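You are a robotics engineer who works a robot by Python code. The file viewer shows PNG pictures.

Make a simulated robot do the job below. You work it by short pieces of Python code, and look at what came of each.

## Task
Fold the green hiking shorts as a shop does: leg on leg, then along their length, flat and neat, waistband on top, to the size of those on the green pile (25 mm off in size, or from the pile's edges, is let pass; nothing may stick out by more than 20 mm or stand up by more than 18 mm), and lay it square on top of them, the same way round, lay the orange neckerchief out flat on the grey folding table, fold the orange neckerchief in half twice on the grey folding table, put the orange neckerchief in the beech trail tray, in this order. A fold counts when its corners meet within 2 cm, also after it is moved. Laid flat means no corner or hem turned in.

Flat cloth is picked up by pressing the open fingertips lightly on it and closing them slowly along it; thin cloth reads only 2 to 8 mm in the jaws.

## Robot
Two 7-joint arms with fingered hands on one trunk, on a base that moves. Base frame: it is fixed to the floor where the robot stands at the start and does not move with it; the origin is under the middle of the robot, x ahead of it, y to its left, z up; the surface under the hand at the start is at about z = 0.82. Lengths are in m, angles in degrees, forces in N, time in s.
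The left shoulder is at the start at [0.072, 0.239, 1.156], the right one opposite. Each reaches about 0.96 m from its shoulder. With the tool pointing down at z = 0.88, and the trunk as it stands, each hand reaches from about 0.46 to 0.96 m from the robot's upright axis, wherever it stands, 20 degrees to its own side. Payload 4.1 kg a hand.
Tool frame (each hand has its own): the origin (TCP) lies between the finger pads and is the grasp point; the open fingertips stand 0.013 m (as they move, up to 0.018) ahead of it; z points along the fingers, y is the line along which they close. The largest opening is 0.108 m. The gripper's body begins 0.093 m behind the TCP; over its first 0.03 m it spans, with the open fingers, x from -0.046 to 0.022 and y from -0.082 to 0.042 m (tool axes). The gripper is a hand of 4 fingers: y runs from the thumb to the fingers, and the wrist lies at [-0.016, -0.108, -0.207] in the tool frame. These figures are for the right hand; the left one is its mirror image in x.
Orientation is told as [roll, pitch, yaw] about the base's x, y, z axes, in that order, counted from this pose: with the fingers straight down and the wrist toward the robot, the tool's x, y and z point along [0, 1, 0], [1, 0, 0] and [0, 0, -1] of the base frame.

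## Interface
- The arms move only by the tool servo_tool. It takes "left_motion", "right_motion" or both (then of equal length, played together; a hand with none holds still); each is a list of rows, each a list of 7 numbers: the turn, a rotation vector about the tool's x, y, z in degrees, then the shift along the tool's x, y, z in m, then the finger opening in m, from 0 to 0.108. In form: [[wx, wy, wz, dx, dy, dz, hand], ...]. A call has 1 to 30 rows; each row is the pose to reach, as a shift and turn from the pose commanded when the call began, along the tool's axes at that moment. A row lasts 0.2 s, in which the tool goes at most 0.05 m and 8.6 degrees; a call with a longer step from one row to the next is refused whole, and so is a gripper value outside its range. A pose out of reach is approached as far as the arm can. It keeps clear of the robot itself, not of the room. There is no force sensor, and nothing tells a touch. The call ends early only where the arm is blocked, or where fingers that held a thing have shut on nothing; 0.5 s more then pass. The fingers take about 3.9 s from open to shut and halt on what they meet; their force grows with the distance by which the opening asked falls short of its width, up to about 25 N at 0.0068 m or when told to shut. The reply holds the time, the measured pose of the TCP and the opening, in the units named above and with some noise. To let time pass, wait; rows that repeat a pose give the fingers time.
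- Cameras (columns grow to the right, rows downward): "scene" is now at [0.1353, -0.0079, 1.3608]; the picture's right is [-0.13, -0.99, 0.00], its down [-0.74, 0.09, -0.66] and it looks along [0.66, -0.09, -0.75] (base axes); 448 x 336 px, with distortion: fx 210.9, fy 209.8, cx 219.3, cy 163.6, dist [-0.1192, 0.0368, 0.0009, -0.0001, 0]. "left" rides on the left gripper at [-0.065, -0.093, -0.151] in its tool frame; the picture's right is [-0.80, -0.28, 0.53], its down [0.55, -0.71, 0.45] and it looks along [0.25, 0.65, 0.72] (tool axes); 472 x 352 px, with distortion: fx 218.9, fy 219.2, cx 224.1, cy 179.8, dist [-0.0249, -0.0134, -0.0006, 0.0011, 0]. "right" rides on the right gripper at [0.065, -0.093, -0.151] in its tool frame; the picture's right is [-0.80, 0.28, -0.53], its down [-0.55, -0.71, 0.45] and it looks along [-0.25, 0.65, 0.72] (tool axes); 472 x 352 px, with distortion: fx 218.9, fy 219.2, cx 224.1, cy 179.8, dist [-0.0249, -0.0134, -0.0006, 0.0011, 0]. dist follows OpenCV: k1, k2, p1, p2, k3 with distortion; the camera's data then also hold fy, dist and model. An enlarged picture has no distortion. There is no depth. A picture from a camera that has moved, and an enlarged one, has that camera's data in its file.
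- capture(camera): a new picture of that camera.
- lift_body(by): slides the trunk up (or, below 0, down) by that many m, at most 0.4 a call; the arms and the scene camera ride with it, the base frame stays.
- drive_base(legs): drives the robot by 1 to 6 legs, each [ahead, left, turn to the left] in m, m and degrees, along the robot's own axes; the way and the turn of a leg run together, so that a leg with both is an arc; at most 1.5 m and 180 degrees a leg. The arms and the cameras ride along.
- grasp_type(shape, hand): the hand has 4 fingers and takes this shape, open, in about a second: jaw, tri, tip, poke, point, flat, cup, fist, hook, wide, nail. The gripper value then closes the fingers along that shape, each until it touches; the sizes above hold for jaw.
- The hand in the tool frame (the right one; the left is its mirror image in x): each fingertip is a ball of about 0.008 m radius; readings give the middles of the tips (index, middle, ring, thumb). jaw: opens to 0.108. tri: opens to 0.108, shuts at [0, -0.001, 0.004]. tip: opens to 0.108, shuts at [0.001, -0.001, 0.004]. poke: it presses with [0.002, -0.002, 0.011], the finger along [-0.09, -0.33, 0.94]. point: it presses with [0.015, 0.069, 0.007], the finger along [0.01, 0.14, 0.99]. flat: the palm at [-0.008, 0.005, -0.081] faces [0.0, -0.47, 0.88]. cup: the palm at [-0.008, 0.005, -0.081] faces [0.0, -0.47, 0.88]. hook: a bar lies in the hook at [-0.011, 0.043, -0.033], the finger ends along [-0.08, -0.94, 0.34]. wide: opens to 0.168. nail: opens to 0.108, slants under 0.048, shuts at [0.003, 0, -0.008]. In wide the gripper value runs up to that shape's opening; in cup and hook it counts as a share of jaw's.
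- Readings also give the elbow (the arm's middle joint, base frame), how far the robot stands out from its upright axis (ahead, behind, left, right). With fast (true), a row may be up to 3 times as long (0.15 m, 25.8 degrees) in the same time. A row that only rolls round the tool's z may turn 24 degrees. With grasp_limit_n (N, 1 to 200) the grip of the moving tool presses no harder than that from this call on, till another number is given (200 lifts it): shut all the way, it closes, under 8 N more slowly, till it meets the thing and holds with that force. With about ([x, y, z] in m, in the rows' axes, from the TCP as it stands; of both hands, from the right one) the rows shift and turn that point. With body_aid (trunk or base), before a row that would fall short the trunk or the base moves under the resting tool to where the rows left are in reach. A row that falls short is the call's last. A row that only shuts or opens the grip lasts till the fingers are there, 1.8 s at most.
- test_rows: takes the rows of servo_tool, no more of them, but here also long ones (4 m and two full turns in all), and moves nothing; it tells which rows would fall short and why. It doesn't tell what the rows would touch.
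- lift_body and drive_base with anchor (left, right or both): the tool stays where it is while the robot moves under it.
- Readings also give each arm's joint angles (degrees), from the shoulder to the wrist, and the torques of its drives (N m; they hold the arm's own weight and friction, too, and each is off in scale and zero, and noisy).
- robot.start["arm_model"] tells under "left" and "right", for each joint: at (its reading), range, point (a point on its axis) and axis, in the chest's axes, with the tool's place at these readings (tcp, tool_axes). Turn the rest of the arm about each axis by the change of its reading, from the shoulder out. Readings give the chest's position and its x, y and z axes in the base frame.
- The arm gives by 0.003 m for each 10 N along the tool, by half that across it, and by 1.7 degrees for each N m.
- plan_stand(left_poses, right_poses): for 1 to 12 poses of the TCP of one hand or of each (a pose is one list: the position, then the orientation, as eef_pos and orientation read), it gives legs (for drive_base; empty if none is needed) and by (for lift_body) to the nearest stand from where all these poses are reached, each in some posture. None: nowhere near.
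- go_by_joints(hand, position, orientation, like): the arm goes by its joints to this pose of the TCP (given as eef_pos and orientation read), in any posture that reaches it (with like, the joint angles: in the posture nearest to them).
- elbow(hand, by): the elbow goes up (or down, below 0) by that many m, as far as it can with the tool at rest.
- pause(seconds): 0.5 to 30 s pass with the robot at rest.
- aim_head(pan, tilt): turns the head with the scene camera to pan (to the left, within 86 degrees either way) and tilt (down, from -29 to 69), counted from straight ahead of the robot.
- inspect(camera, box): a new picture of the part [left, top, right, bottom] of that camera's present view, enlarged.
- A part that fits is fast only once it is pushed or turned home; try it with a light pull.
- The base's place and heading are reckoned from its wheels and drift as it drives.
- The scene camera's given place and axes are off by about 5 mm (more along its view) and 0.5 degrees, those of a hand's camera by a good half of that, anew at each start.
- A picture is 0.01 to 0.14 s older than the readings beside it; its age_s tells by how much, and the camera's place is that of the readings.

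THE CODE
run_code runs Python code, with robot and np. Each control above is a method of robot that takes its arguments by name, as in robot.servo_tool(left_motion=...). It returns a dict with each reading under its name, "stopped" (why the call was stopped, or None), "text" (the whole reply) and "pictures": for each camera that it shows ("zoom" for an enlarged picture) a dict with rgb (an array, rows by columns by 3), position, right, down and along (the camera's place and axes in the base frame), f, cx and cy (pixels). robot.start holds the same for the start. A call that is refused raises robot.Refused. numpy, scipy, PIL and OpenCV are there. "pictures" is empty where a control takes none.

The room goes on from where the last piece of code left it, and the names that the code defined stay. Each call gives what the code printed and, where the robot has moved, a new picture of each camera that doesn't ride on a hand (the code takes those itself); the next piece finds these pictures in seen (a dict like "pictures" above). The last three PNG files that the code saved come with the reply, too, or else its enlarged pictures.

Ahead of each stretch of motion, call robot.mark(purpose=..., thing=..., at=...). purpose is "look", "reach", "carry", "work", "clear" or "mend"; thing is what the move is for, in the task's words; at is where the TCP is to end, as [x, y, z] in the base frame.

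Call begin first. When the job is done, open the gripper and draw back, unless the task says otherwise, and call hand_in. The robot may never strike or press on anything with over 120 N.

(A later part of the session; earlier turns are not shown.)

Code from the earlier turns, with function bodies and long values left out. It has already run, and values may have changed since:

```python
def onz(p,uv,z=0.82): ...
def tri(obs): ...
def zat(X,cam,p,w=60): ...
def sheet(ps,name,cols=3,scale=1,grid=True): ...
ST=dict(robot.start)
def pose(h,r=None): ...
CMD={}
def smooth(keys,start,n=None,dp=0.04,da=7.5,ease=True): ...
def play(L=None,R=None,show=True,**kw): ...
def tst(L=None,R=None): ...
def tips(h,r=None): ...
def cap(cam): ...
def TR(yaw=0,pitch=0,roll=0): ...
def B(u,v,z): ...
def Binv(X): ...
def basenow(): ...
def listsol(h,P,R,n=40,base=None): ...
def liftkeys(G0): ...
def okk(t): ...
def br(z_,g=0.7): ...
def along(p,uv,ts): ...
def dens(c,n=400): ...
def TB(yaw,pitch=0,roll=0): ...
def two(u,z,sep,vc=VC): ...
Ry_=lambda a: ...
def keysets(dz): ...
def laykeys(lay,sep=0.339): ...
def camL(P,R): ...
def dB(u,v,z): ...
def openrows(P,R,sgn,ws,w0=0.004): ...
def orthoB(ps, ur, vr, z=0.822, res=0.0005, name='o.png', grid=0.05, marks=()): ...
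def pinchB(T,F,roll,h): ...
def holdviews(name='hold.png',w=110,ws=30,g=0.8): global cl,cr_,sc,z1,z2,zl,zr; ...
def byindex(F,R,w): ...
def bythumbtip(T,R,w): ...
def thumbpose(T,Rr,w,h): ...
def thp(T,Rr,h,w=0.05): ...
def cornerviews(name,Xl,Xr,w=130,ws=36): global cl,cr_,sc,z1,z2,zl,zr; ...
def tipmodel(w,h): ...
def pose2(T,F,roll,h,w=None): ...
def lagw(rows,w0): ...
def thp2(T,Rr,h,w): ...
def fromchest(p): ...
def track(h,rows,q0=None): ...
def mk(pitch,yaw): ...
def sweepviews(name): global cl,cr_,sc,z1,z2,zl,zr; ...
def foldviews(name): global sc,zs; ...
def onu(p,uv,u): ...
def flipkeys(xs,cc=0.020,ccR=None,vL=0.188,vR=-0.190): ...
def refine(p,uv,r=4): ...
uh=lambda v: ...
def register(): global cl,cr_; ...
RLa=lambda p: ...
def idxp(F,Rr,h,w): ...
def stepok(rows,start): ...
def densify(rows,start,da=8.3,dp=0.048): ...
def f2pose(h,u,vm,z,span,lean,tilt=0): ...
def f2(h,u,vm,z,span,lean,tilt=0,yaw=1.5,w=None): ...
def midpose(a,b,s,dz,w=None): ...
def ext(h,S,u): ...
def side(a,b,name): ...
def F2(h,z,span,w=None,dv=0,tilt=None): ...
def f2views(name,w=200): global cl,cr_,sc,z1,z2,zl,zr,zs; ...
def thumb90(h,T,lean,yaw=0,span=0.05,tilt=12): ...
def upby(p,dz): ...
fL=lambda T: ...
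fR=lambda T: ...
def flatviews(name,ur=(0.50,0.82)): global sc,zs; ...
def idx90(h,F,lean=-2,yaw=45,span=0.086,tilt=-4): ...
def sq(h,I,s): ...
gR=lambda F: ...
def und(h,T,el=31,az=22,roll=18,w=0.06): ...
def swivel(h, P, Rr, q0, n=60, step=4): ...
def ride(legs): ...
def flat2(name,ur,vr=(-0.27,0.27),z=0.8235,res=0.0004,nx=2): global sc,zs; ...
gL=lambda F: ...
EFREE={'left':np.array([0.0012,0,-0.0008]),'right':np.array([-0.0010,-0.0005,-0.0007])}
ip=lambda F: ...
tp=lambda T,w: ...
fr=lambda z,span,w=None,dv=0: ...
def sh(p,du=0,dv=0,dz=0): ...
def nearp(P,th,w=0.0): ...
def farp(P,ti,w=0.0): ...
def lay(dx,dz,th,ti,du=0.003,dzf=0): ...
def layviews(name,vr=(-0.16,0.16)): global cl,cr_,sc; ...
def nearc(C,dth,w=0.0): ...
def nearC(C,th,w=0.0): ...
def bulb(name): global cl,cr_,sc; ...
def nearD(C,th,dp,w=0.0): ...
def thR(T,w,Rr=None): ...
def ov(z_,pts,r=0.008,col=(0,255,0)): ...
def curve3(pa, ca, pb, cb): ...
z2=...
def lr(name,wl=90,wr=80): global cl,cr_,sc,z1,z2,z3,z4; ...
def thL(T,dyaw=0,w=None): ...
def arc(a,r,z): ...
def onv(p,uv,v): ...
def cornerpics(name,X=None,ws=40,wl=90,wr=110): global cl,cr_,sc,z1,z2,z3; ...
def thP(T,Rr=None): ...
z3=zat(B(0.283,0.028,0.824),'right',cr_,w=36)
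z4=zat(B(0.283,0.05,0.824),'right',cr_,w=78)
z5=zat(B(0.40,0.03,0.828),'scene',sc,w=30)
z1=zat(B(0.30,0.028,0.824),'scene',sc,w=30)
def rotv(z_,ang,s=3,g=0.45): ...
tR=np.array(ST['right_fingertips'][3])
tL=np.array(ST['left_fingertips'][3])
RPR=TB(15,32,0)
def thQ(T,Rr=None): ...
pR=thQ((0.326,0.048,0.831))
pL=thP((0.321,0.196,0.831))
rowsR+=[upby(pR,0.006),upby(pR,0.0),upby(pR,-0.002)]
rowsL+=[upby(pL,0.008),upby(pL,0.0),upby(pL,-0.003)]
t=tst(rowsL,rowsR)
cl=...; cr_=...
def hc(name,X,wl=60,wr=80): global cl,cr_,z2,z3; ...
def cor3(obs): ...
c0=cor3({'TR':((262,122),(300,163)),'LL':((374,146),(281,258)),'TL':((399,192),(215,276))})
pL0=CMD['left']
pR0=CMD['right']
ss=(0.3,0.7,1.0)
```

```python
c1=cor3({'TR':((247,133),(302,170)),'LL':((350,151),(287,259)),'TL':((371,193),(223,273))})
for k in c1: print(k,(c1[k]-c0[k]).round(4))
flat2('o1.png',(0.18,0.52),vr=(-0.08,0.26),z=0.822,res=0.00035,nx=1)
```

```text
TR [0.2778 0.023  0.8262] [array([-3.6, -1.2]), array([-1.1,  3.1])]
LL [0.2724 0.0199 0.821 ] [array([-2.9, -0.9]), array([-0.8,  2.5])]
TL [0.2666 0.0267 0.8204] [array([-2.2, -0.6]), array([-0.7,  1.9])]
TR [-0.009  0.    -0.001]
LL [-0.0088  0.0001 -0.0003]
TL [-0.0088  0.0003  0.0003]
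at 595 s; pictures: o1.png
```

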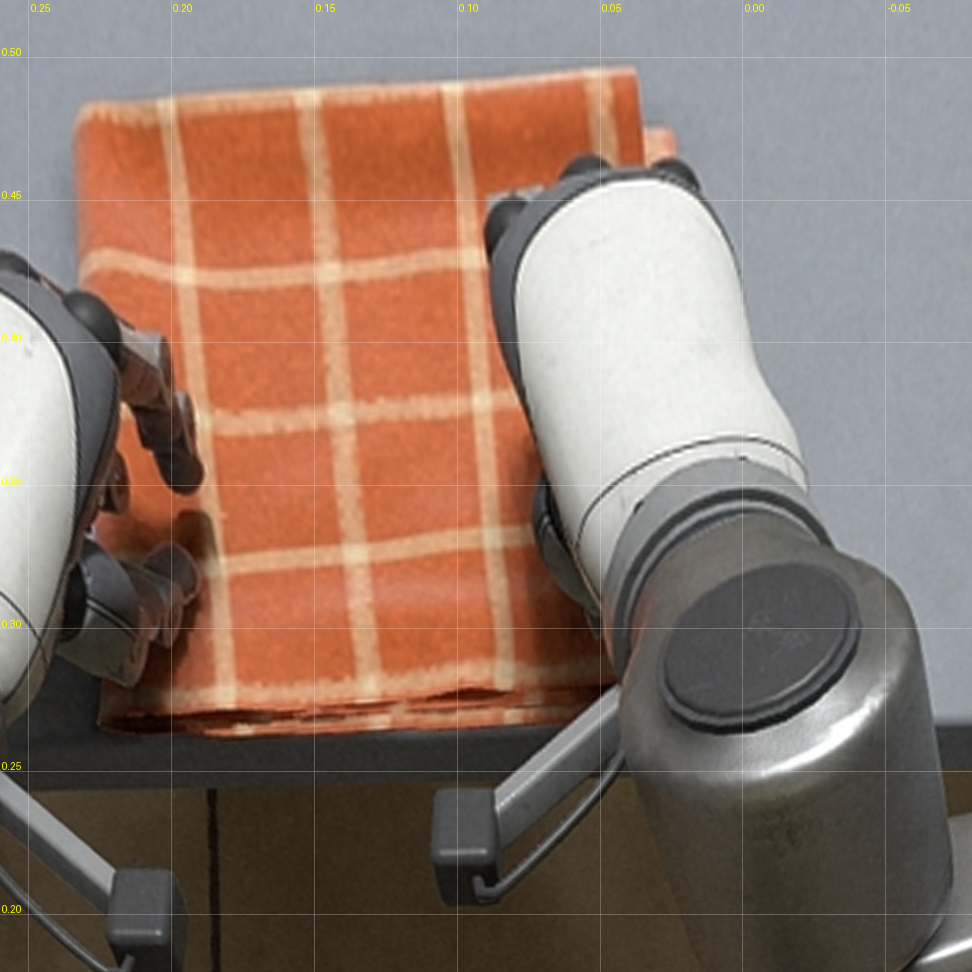

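```python
tR=np.array([-0.0033,-0.0314,0.0028]); tL=np.array([0.0,-0.016,0.0035])
RPR2=TB(24,30,0); RP2=TB(-24,24,0)
fR=thQ((0.458,0.0145,0.8315),RPR2); fL=thP((0.465,0.115,0.838),RP2)
rowsR=smooth([upby(CMD['right'],0.022),upby(sh(fR,du=-0.03,dv=-0.012),0.03),upby(sh(fR,dv=-0.010),0.004),fR],CMD['right'],dp=0.03)
rowsL=smooth([upby(CMD['left'],0.03),upby(sh(fL,du=-0.03,dv=0.015),0.04),upby(fL,0.018)],CMD['left'],n=len(rowsR))
for h,rr,tt in(('right',rowsR,tR),('left',rowsL,tL)):
    for r_,(q,lo,el) in zip(rr,track(h,rr)): print(Binv(r_[0]+r_[1]@tt).round(3),q.round(0),round(lo,3),Binv(el).round(3),Binv(r_[0]+r_[1]@np.array([0.065 if h=='right' else -0.065,-0.093,-0.151])).round(3))
t=tst(rowsL,rowsR); print(t)
if okk(t):
    robot.mark(purpose='mend',thing='orange neckerchief',at=[float(x) for x in fL[0]])
    play(rowsL,rowsR)
    for h in('left','right'): print(h,Binv(tips(h)[3]).round(4),ST[h+'_fingertips'][3])
    sc=cap('scene'); cl=cap('left'); cr_=cap('right')
    X=B(0.46,0.04,0.83)
    sheet([br(zat(X,'scene',sc,w=60),0.7),br(zat(X,'left',cl,w=130),0.6),br(zat(X,'right',cr_,w=130),0.6),br(cr_,0.7)],'a.png',2,1.8)
```

```text
[0.316 0.049 0.849] [ 62.  30. -90. 113. -11. -80.  99.] 0.876 [ 0.149 -0.345  1.011] [0.169 0.08  0.947]
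[0.32  0.046 0.854] [ 62.  31. -90. 113. -10. -78.  99.] 0.882 [ 0.151 -0.351  1.017] [0.173 0.075 0.953]
[0.341 0.035 0.858] [ 63.  34. -89. 112.  -9. -72.  98.] 0.887 [ 0.151 -0.366  1.031] [0.193 0.059 0.957]
[0.378 0.018 0.861] [ 65.  37. -88. 107.  -7. -62.  97.] 0.891 [ 0.151 -0.382  1.047] [0.231 0.036 0.961]
[0.416 0.005 0.862] [ 66.  39. -87. 101.  -5. -52.  96.] 0.894 [ 0.152 -0.388  1.06 ] [0.269 0.017 0.964]
[0.441 0.004 0.857] [ 67.  38. -87.  96.  -4. -47.  96.] 0.89 [ 0.155 -0.382  1.06 ] [0.294 0.013 0.959]
[0.457 0.005 0.84 ] [ 65.  36. -87.  90.  -6. -43.  96.] 0.873 [ 0.156 -0.371  1.049] [0.31  0.014 0.942]
[0.459 0.015 0.832] [ 65.  34. -87.  88.  -6. -43.  97.] 0.865 [ 0.157 -0.361  1.043] [0.312 0.025 0.935]
[0.309 0.196 0.851] [ 49.  70. -88. 125. -26. -55. 109.] 0.913 [0.014 0.556 1.087] [0.15  0.171 0.941]
[0.31  0.195 0.862] [ 51.  71. -88. 126. -24. -54. 107.] 0.926 [0.015 0.558 1.097] [0.152 0.172 0.954]
[0.327 0.186 0.869] [ 54.  70. -89. 125. -19. -50. 105.] 0.939 [0.029 0.551 1.107] [0.171 0.167 0.965]
[0.363 0.167 0.874] [ 59.  66. -89. 120. -12. -46. 102.] 0.95 [0.056 0.532 1.114] [0.209 0.153 0.975]
[0.403 0.146 0.878] [ 64.  62. -90. 113.  -5. -41.  99.] 0.959 [0.086 0.507 1.122] [0.252 0.136 0.983]
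[0.433 0.13  0.879] [ 68.  59. -92. 107.   1. -36.  96.] 0.965 [0.107 0.486 1.129] [0.284 0.125 0.988]
[0.45  0.121 0.87 ] [ 68.  56. -92. 102.   1. -35.  96.] 0.957 [0.118 0.472 1.122] [0.302 0.116 0.98 ]
[0.464 0.115 0.857] [ 68.  53. -91.  98.   1. -33.  96.] 0.943 [0.125 0.46  1.11 ] [0.316 0.11  0.967]
every row is in reach
t 596.9 stopped None base [-0.208, 0.3543, -11.7] chest [-0.2017, 0.3574, 1.161]
  left [0.5492, 0.3149, 0.8654] [-0.3, -24.1, -35.2] w 0.0142 q [67.2, 52.9, -90.9, 98.2, 0.0, -33.9, 95.8]
  right [0.5368, 0.2348, 0.8485] [-0.1, -29.8, 12.7] w 0.0505 q [64.9, 34.4, -87.2, 89.2, -7.1, -43.3, 97.0]
  err left [ 0.0014 -0.0003 -0.0011] [-0.3  0.1 -0. ]
  err right [-0.0003 -0.0003 -0.0018] [-0.1  0.2 -0. ]
["left joints allow a turn about the tool's z of: [330.0, -140.0]", "right joints allow a turn about the tool's z of: [70.0, -270.0]"]
left [0.4651 0.1144 0.8551] [-0.0003, -0.0163, 0.004]
right [0.4579 0.0153 0.8321] [-0.0026, -0.031, 0.0012]
at 597 s; pictures: scene, a.png
```

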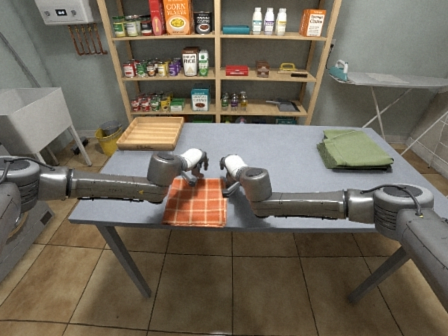

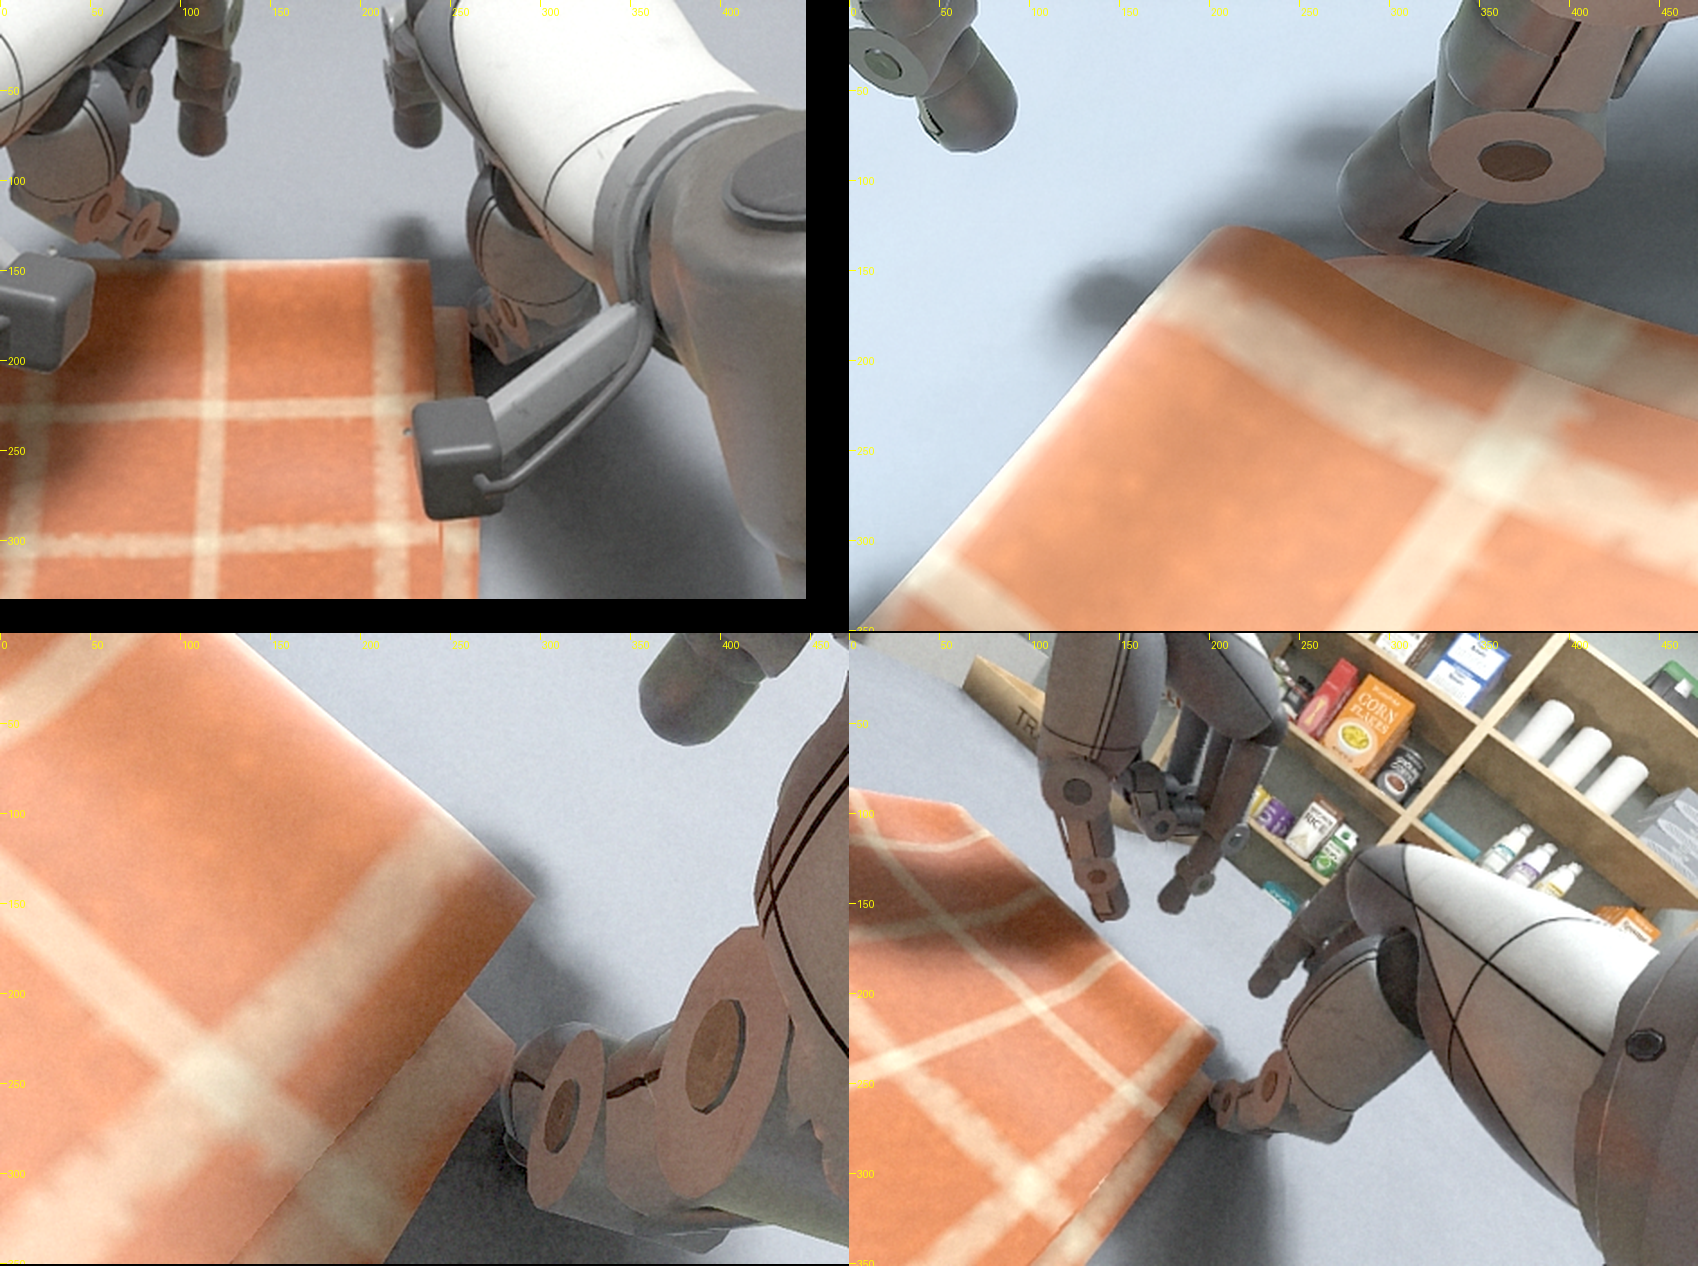

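```python
f0=upby(fL,-0.0005)
rows=[upby(fL,0.008),upby(fL,0.002),f0]+[sh(f0,du=-0.003*s,dv=-0.012*s) for s in(0.2,0.5,0.8,1.0)]
robot.mark(purpose='mend',thing='orange neckerchief',at=[float(x) for x in rows[-1][0]])
play(rows,None)
for h in('left','right'): print(h,Binv(tips(h)[3]).round(4),ST[h+'_fingertips'][3])
def farv():
    global sc,cl,cr_,z1
    sc=cap('scene'); cl=cap('left'); cr_=cap('right')
    X=B(0.46,0.04,0.83); z1=zat(B(0.275,0.028,0.824),'scene',sc,w=30)
    sheet([br(zat(X,'scene',sc,w=60),0.7),br(z1,0.7),br(zat(X,'right',cr_,w=130),0.6),br(cr_,0.7)],'a.png',2,1.8)
    flat2('o1.png',(0.18,0.52),vr=(-0.08,0.26),z=0.822,res=0.00035,nx=1)
farv()
```

```text
t 598.6 stopped None base [-0.208, 0.3543, -11.7] chest [-0.2019, 0.3572, 1.1613]
  left [0.5442, 0.3038, 0.8475] [-0.2, -24.2, -35.2] w 0.0142 q [66.2, 50.6, -91.7, 96.5, -2.8, -34.6, 98.1]
  right [0.5366, 0.2347, 0.8483] [-0.1, -29.8, 12.7] w 0.0505 q [64.8, 34.4, -87.2, 89.1, -7.2, -43.2, 97.1]
  err left [ 0.0017 -0.0003 -0.0005] [-0.3 -0.1  0. ]
["left joints allow a turn about the tool's z of: [330.0, -70.0]"]
left [0.4624 0.1026 0.8372] [-0.0003, -0.0163, 0.004]
right [0.4577 0.0152 0.8319] [-0.0026, -0.031, 0.0012]
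at 599 s; pictures: scene, a.png, o1.png
```

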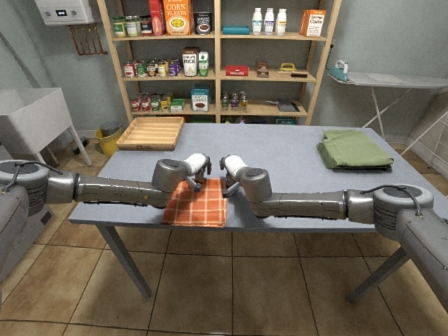

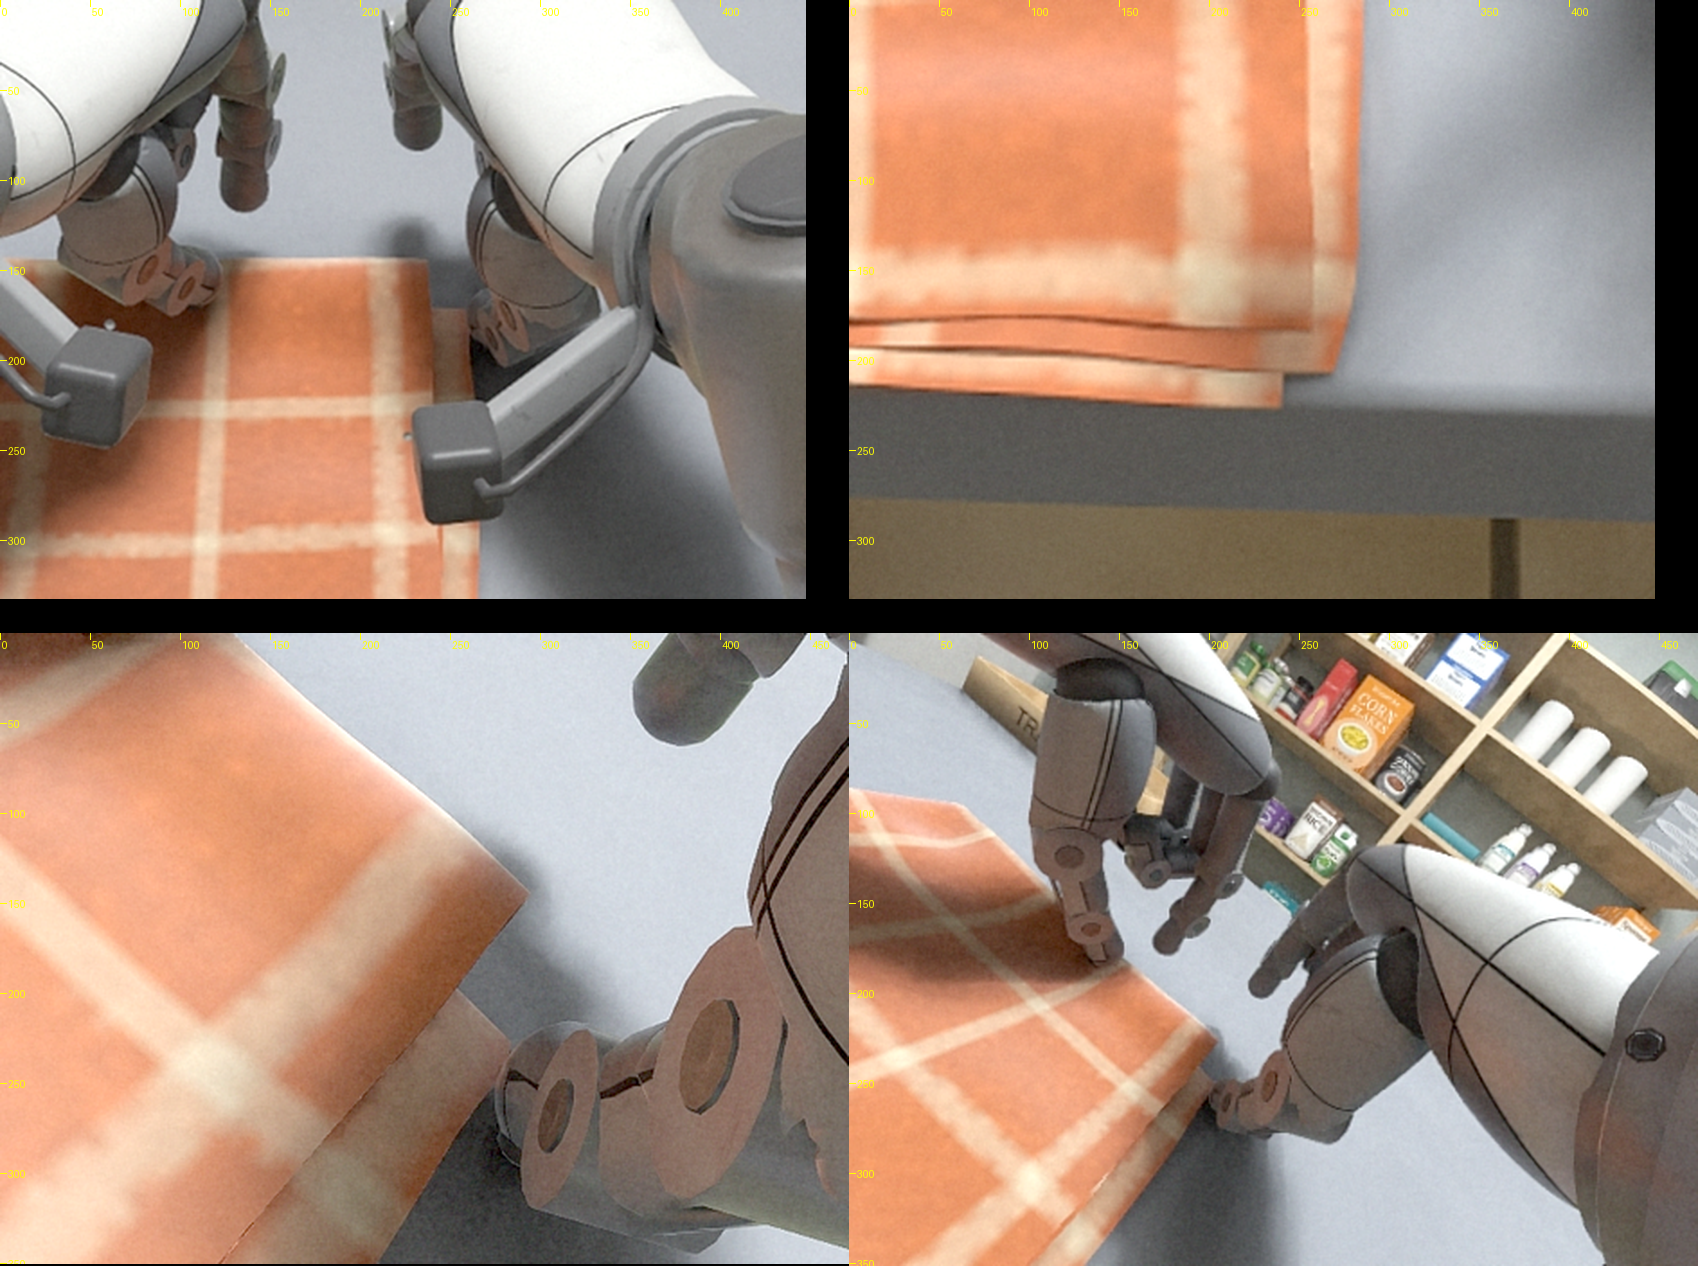

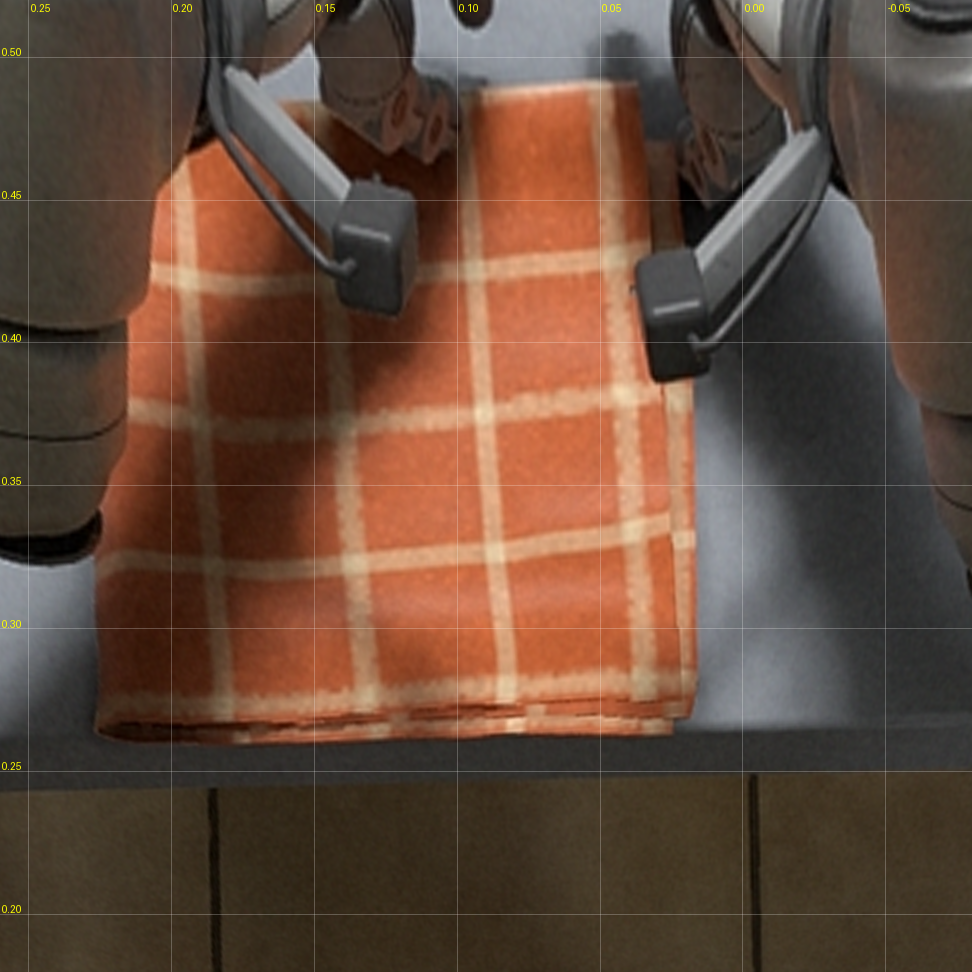

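```python
f1=upby(CMD['left'],-0.0045)
rows=[upby(f1,0.0015),f1]+[sh(f1,du=-0.003*s,dv=-0.012*s) for s in(0.2,0.5,0.8,1.0)]
t=tst(rows,None); print(t)
if okk(t):
    play(rows,None)
    for h in('left','right'): print(h,Binv(tips(h)[3]).round(4),ST[h+'_fingertips'][3])
    farv()
```

```text
every row is in reach
t 600.0 stopped None base [-0.208, 0.3543, -11.7] chest [-0.2018, 0.3572, 1.1613]
  left [0.5393, 0.2926, 0.8422] [-0.2, -24.2, -35.2] w 0.0142 q [65.8, 49.1, -91.4, 96.4, -2.9, -36.0, 97.9]
  right [0.5367, 0.2347, 0.8483] [-0.1, -29.8, 12.7] w 0.0505 q [64.8, 34.4, -87.2, 89.1, -7.2, -43.2, 97.1]
  err left [ 0.0021 -0.0003 -0.0013] [-0.3 -0.1  0. ]
["left joints allow a turn about the tool's z of: [340.0, -60.0]"]
left [0.4598 0.0906 0.8319] [-0.0003, -0.0163, 0.004]
right [0.4578 0.0152 0.8319] [-0.0026, -0.031, 0.0012]
at 600 s; pictures: scene, a.png, o1.png
```

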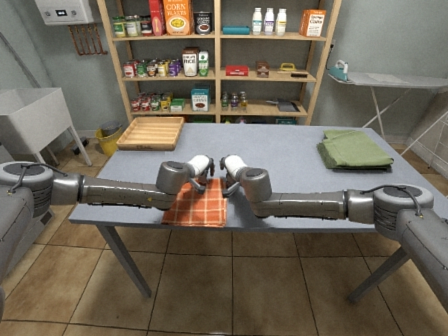

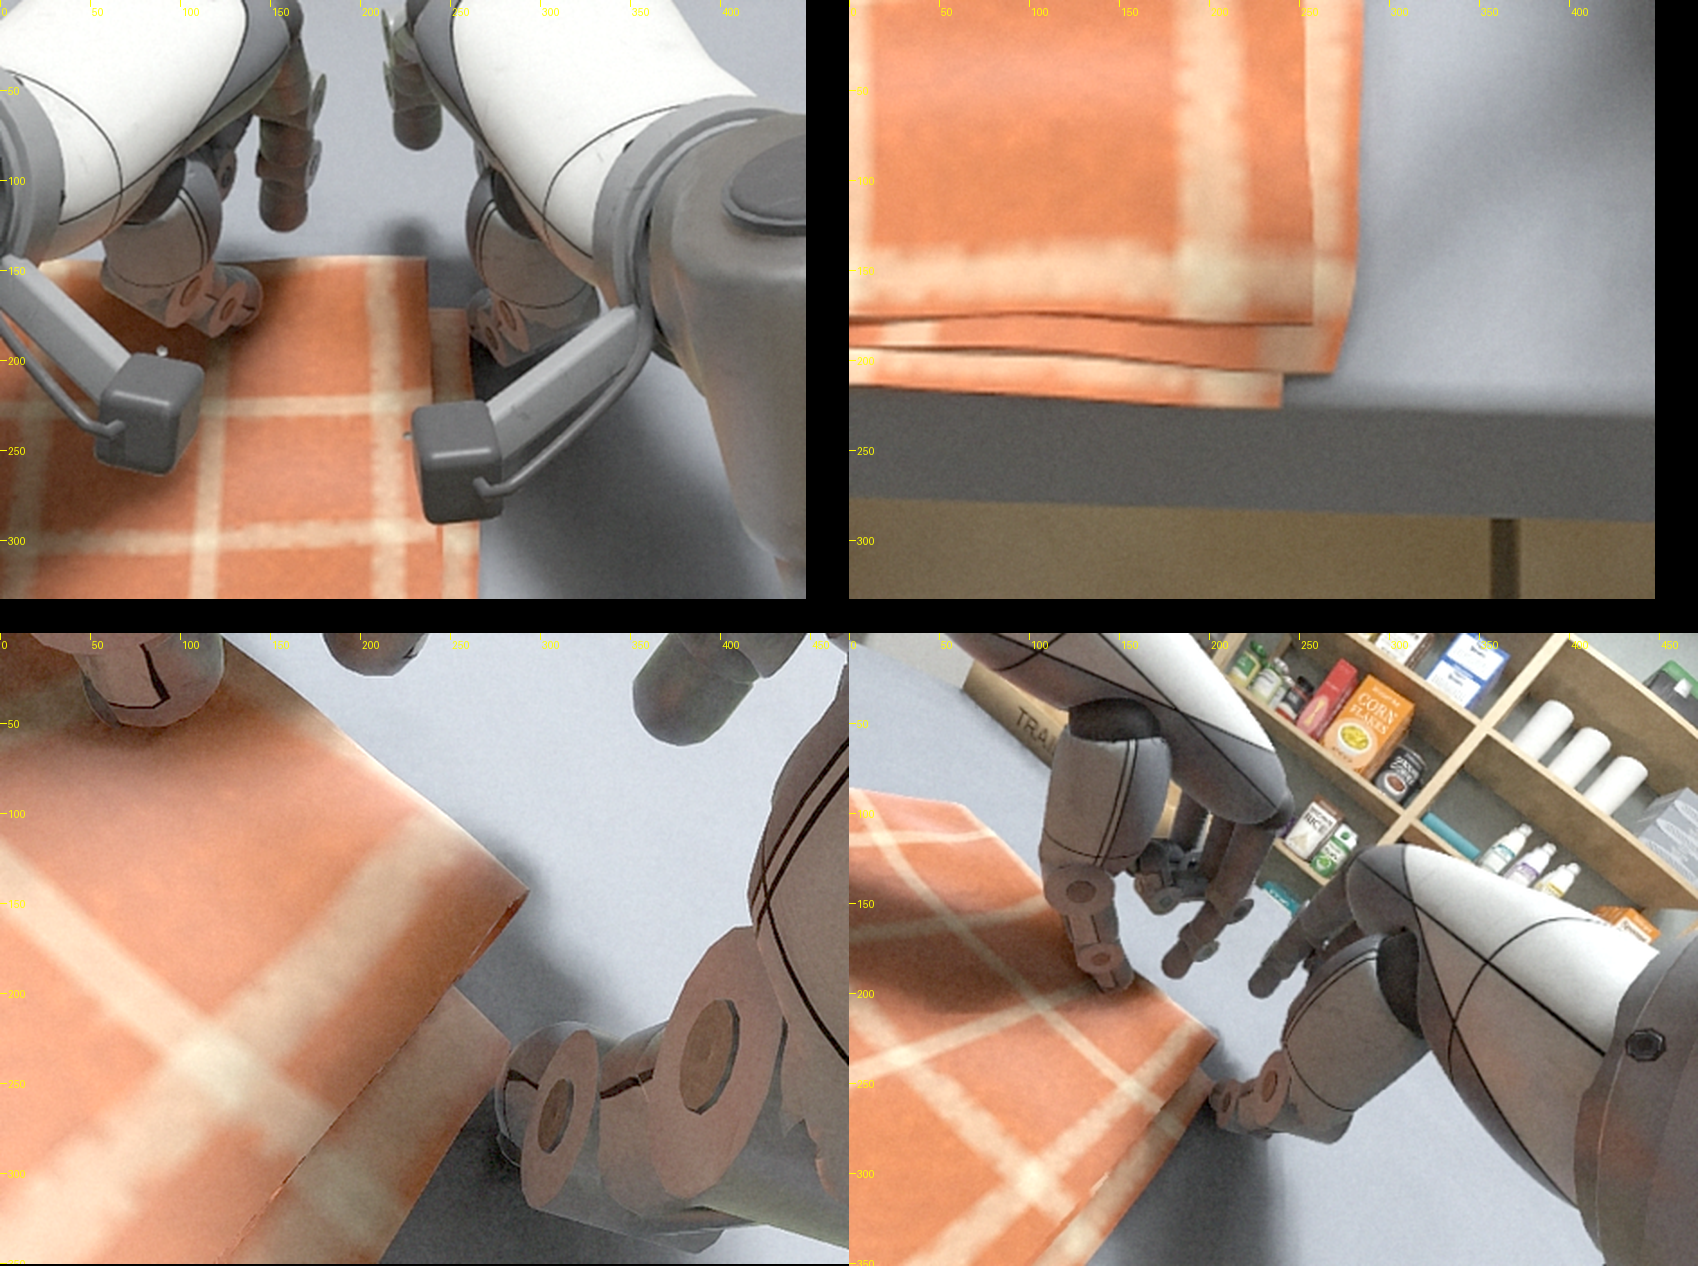

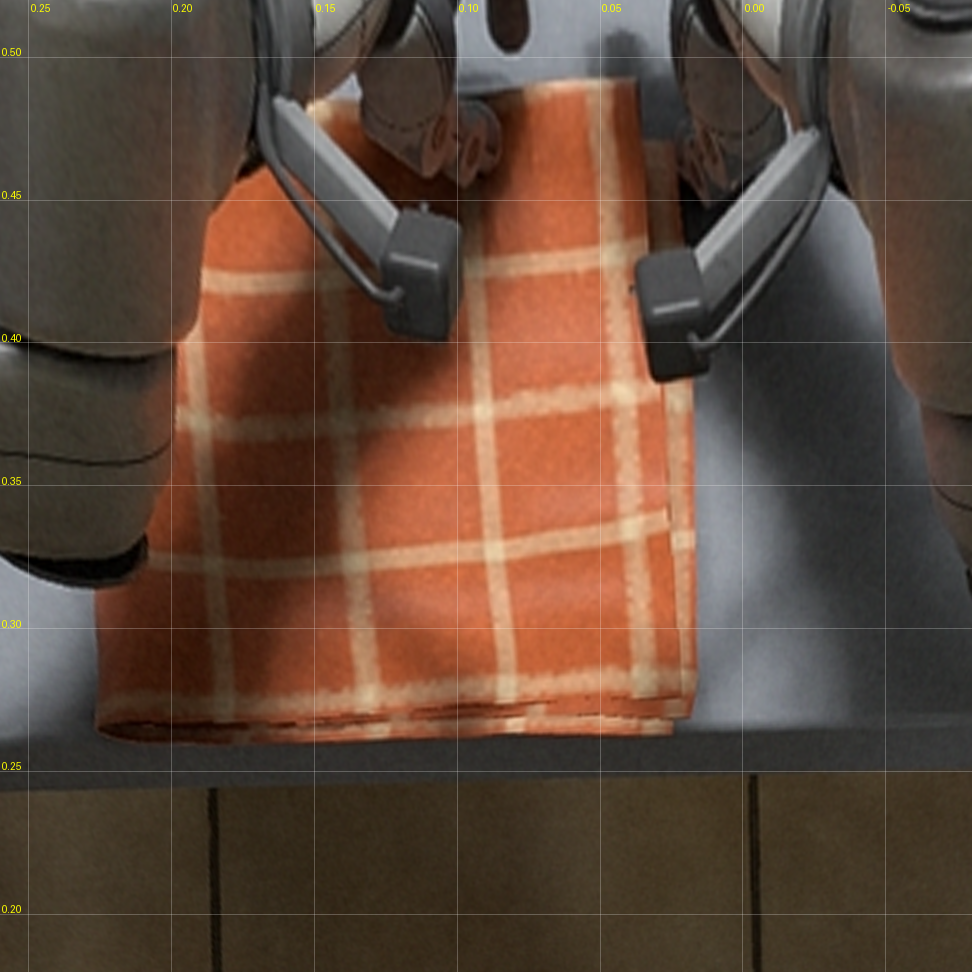

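```python
for nm,uv in (('upper top',(463,252)),('lower top',(468,296)),('upper top mid',(300,177))):
    print(nm,onu(z4,uv,0.48).round(4))
sheet([br(z4,0.45)],'b.png',1,3)
X=B(0.47,0.04,0.828)
za=zat(X,'right',cr_,w=70); zb=zat(X,'left',cl,w=90)
sheet([br(za,0.55),br(zb,0.55)],'a.png',2,2.0)
print(Binv(cl['position']),Binv(cr_['position']))
```

```text
upper top [0.48   0.0353 0.841 ]
lower top [0.48   0.0259 0.8289]
upper top mid [0.48   0.0994 0.8369]
[0.3142 0.0853 0.94  ] [0.3101 0.0236 0.9325]
at 600 s; pictures: b.png, a.png
```

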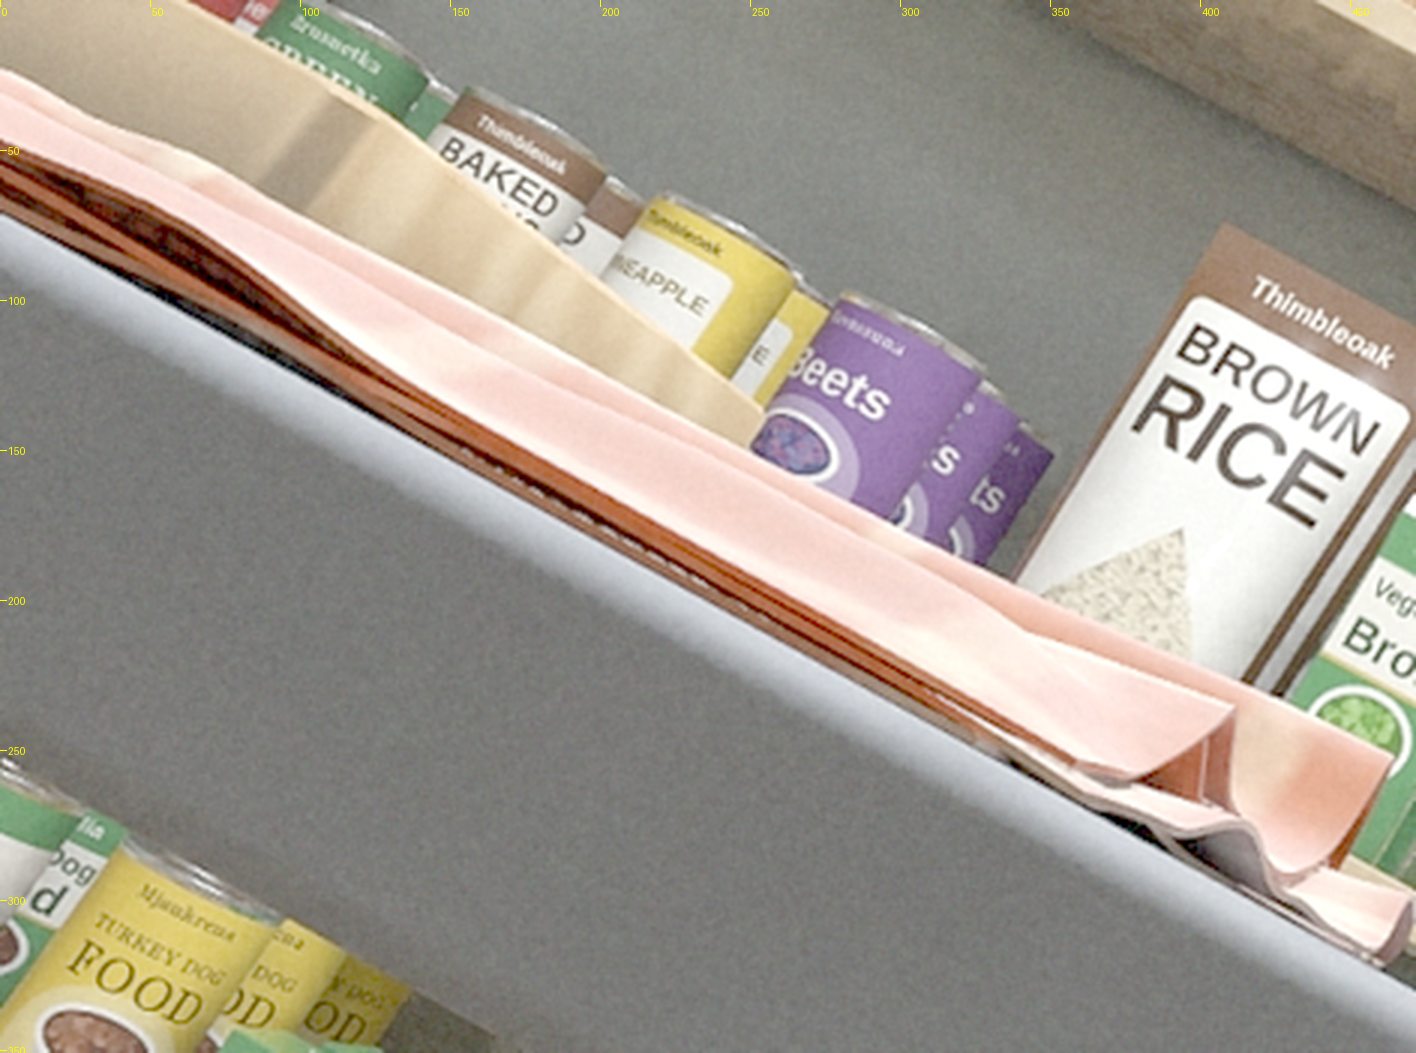

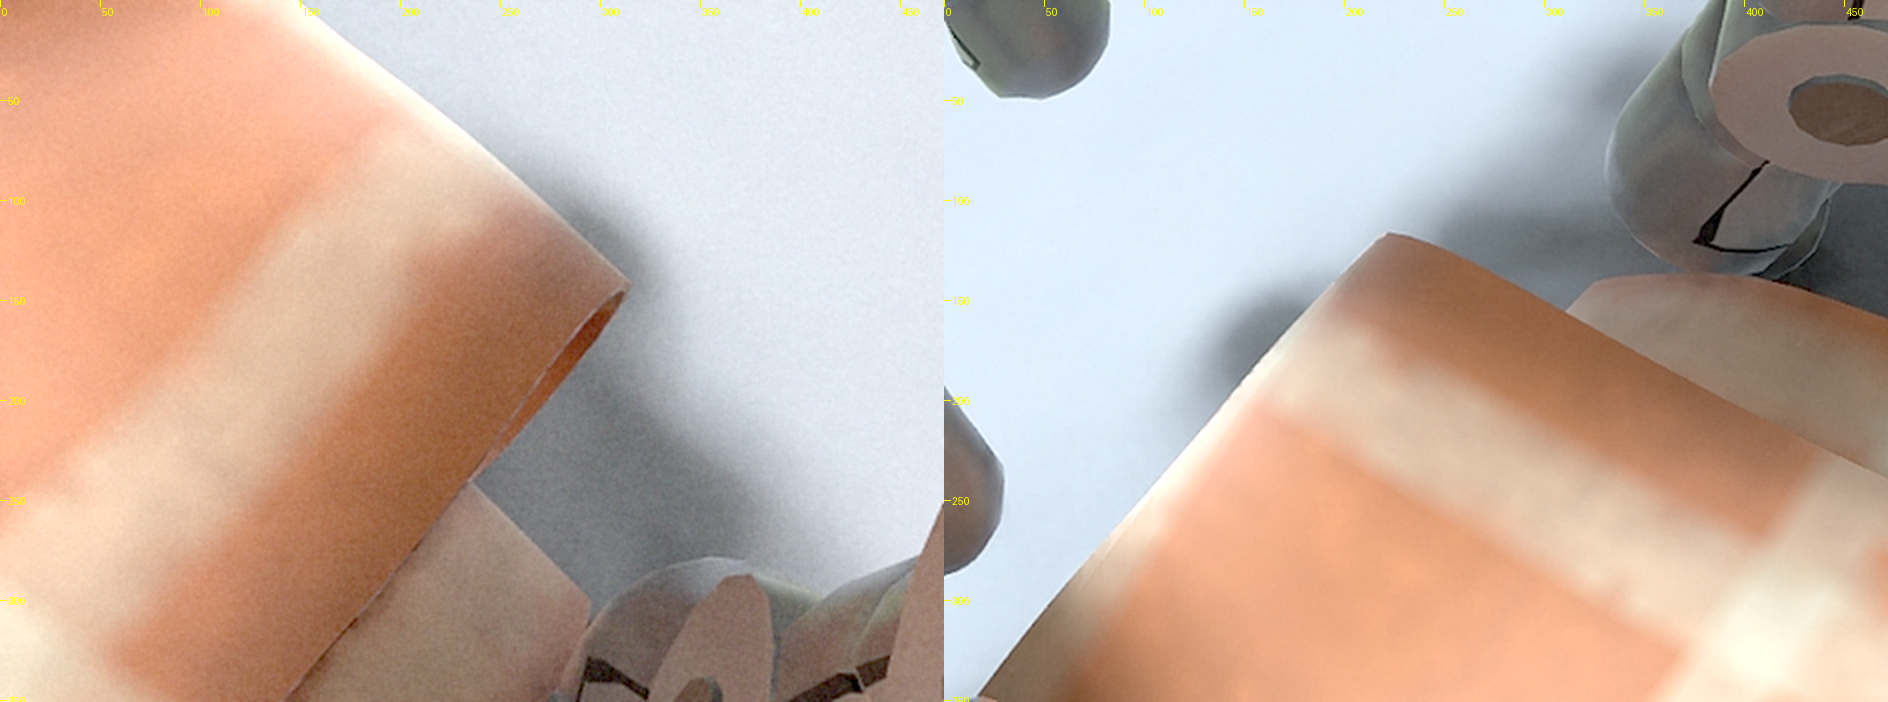

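```python
for k,(a,b) in {'upper':((314,143),(222,116)),'lower':((294,303),(325,141))}.items():
    X,res=tri([(za,np.array(a,float)),(zb,np.array(b,float))]); print(k,Binv(X).round(4),res)
```

```text
upper [0.47   0.036  0.8394] [array([-1. ,  0.8]), array([-0.6, -0.7])]
lower [0.4679 0.0247 0.8225] [array([ 0.1, -0.1]), array([0., 0.])]
at 600 s; pictures: none, as the robot has not moved
```

```python
pR=thQ((0.331,0.048,0.831)); pL=thP((0.322,0.196,0.831))
rowsR=smooth([upby(sh(CMD['right'],dv=-0.008),0.018),upby(sh(pR,du=0.04,dv=-0.015),0.03),upby(pR,0.012)],CMD['right'],dp=0.035)
rowsL=smooth([upby(CMD['left'],0.025),upby(sh(pL,du=0.04,dv=-0.025),0.04),upby(pL,0.018)],CMD['left'],n=len(rowsR))
rowsR+=[upby(pR,0.003),upby(pR,-0.002)]; rowsL+=[upby(pL,0.004),upby(pL,-0.003)]
a,b=rowsL[-1],rowsR[-1]
ss=(0.08,0.27,0.52,0.76,0.93,1.0)
dL=[sh(a,du=-0.039*s) for s in ss]; dR=[sh(b,du=-0.048*s) for s in ss]
t=tst(rowsL+dL,rowsR+dR); print(t,len(rowsR))
if okk(t):
    robot.mark(purpose='reach',thing='orange neckerchief',at=[float(x) for x in pR[0]])
    play(rowsL,rowsR,show=False)
    for h in('left','right'): print(h,Binv(tips(h)[3]).round(4),ST[h+'_fingertips'][3],(pose(h)[0]-CMD[h][0]).round(4))
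    robot.mark(purpose='work',thing='orange neckerchief',at=[float(x) for x in dR[-1][0]])
    play(dL,dR)
    for h in('left','right'): print(h,Binv(tips(h)[3]).round(4),ST[h+'_fingertips'][3])
    flat2('o1.png',(0.18,0.52),vr=(-0.08,0.26),z=0.822,res=0.00035,nx=1)
    cr_=cap('right'); cl=cap('left'); sheet([br(cl,0.7),br(cr_,0.7)],'a.png',2,1.9)
```

```text
every row is in reach 8
Traceback (most recent call last):
  File "code326", line 11, in <module>
    play(rowsL,rowsR,show=False)
    ~~~~^^^^^^^^^^^^^^^^^^^^^^^^
  File "code13", line 24, in play
    r=robot.servo_tool(**args,**kw)
Refused: row 3 steps farther than a row can; nothing moved
at 600 s; pictures: scene
```

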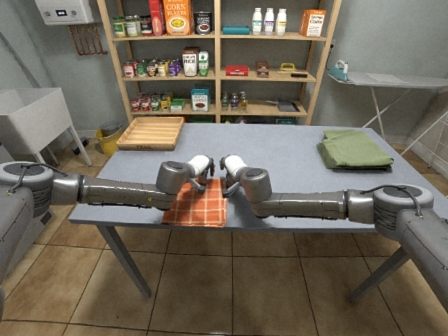

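```python
def both(keysL,keysR,dp=0.04,da=7.5):
    n=max(len(smooth(keysL,CMD['left'],dp=dp,da=da)),len(smooth(keysR,CMD['right'],dp=dp,da=da)))
    return smooth(keysL,CMD['left'],n=n,dp=dp,da=da),smooth(keysR,CMD['right'],n=n,dp=dp,da=da)
rowsL,rowsR=both([upby(CMD['left'],0.025),upby(sh(pL,du=0.04,dv=-0.025),0.04),upby(pL,0.018)],[upby(sh(CMD['right'],dv=-0.008),0.018),upby(sh(pR,du=0.04,dv=-0.015),0.03),upby(pR,0.012)])
rowsR+=[upby(pR,0.003),upby(pR,-0.002)]; rowsL+=[upby(pL,0.004),upby(pL,-0.003)]
for x,y in zip(rowsL,rowsR): print(Binv(x[0]+x[1]@tL).round(3),Binv(y[0]+y[1]@tR).round(3))
t=tst(rowsL+dL,rowsR+dR); print(t,len(rowsR))
if okk(t):
    robot.mark(purpose='reach',thing='orange neckerchief',at=[float(x) for x in pR[0]])
    play(rowsL,rowsR,show=False)
    for h in('left','right'): print(h,Binv(tips(h)[3]).round(4),ST[h+'_fingertips'][3],(pose(h)[0]-CMD[h][0]).round(4))
    robot.mark(purpose='work',thing='orange neckerchief',at=[float(x) for x in dR[-1][0]])
    play(dL,dR)
    for h in('left','right'): print(h,Binv(tips(h)[3]).round(4),ST[h+'_fingertips'][3])
    flat2('o1.png',(0.18,0.52),vr=(-0.08,0.26),z=0.822,res=0.00035,nx=1)
    cr_=cap('right'); cl=cap('left'); sheet([br(cl,0.7),br(cr_,0.7)],'a.png',2,1.9)
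```

```text
[0.458 0.091 0.854] [0.459 0.008 0.846]
[0.455 0.093 0.862] [0.455 0.008 0.853]
[0.439 0.107 0.867] [0.438 0.013 0.857]
[0.408 0.133 0.87 ] [0.408 0.022 0.861]
[0.375 0.16  0.872] [0.378 0.032 0.862]
[0.352 0.177 0.87 ] [0.358 0.039 0.859]
[0.334 0.188 0.86 ] [0.343 0.044 0.851]
[0.321 0.196 0.85 ] [0.332 0.049 0.844]
[0.321 0.196 0.836] [0.332 0.049 0.835]
[0.321 0.196 0.829] [0.332 0.049 0.83 ]
every row is in reach 10
left [0.323  0.1964 0.8306] [0.0002, -0.0139, 0.0032] [0.0006 0.0007 0.0005]
right [0.3321 0.0503 0.8319] [-0.0024, -0.0289, 0.0022] [-0.0012  0.0005  0.0003]
t 604.1 stopped None base [-0.208, 0.3543, -11.7] chest [-0.2039, 0.3582, 1.1614]
  left [0.3865, 0.4327, 0.8408] [0.0, -32.1, -26.5] w 0.0152 q [44.4, 68.4, -88.8, 126.0, -31.7, -56.9, 109.3]
  right [0.372, 0.2987, 0.8492] [0.2, -32.0, 3.5] w 0.0485 q [58.5, 29.6, -92.6, 115.5, -15.6, -83.2, 100.6]
  err left [ 0.0016 -0.0001  0.0006] [-0.  -0.1 -0.2]
  err right [-0.0005  0.0005  0.0005] [ 0.2  0.  -0.1]
["left joints allow a turn about the tool's z of: [330.0, -70.0]", "right joints allow a turn about the tool's z of: [60.0, -200.0]"]
left [0.285  0.1958 0.8307] [0.0002, -0.0139, 0.0032]
right [0.2836 0.0504 0.8307] [-0.0022, -0.0306, 0.0027]
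at 605 s; pictures: scene, o1.png, a.png
```

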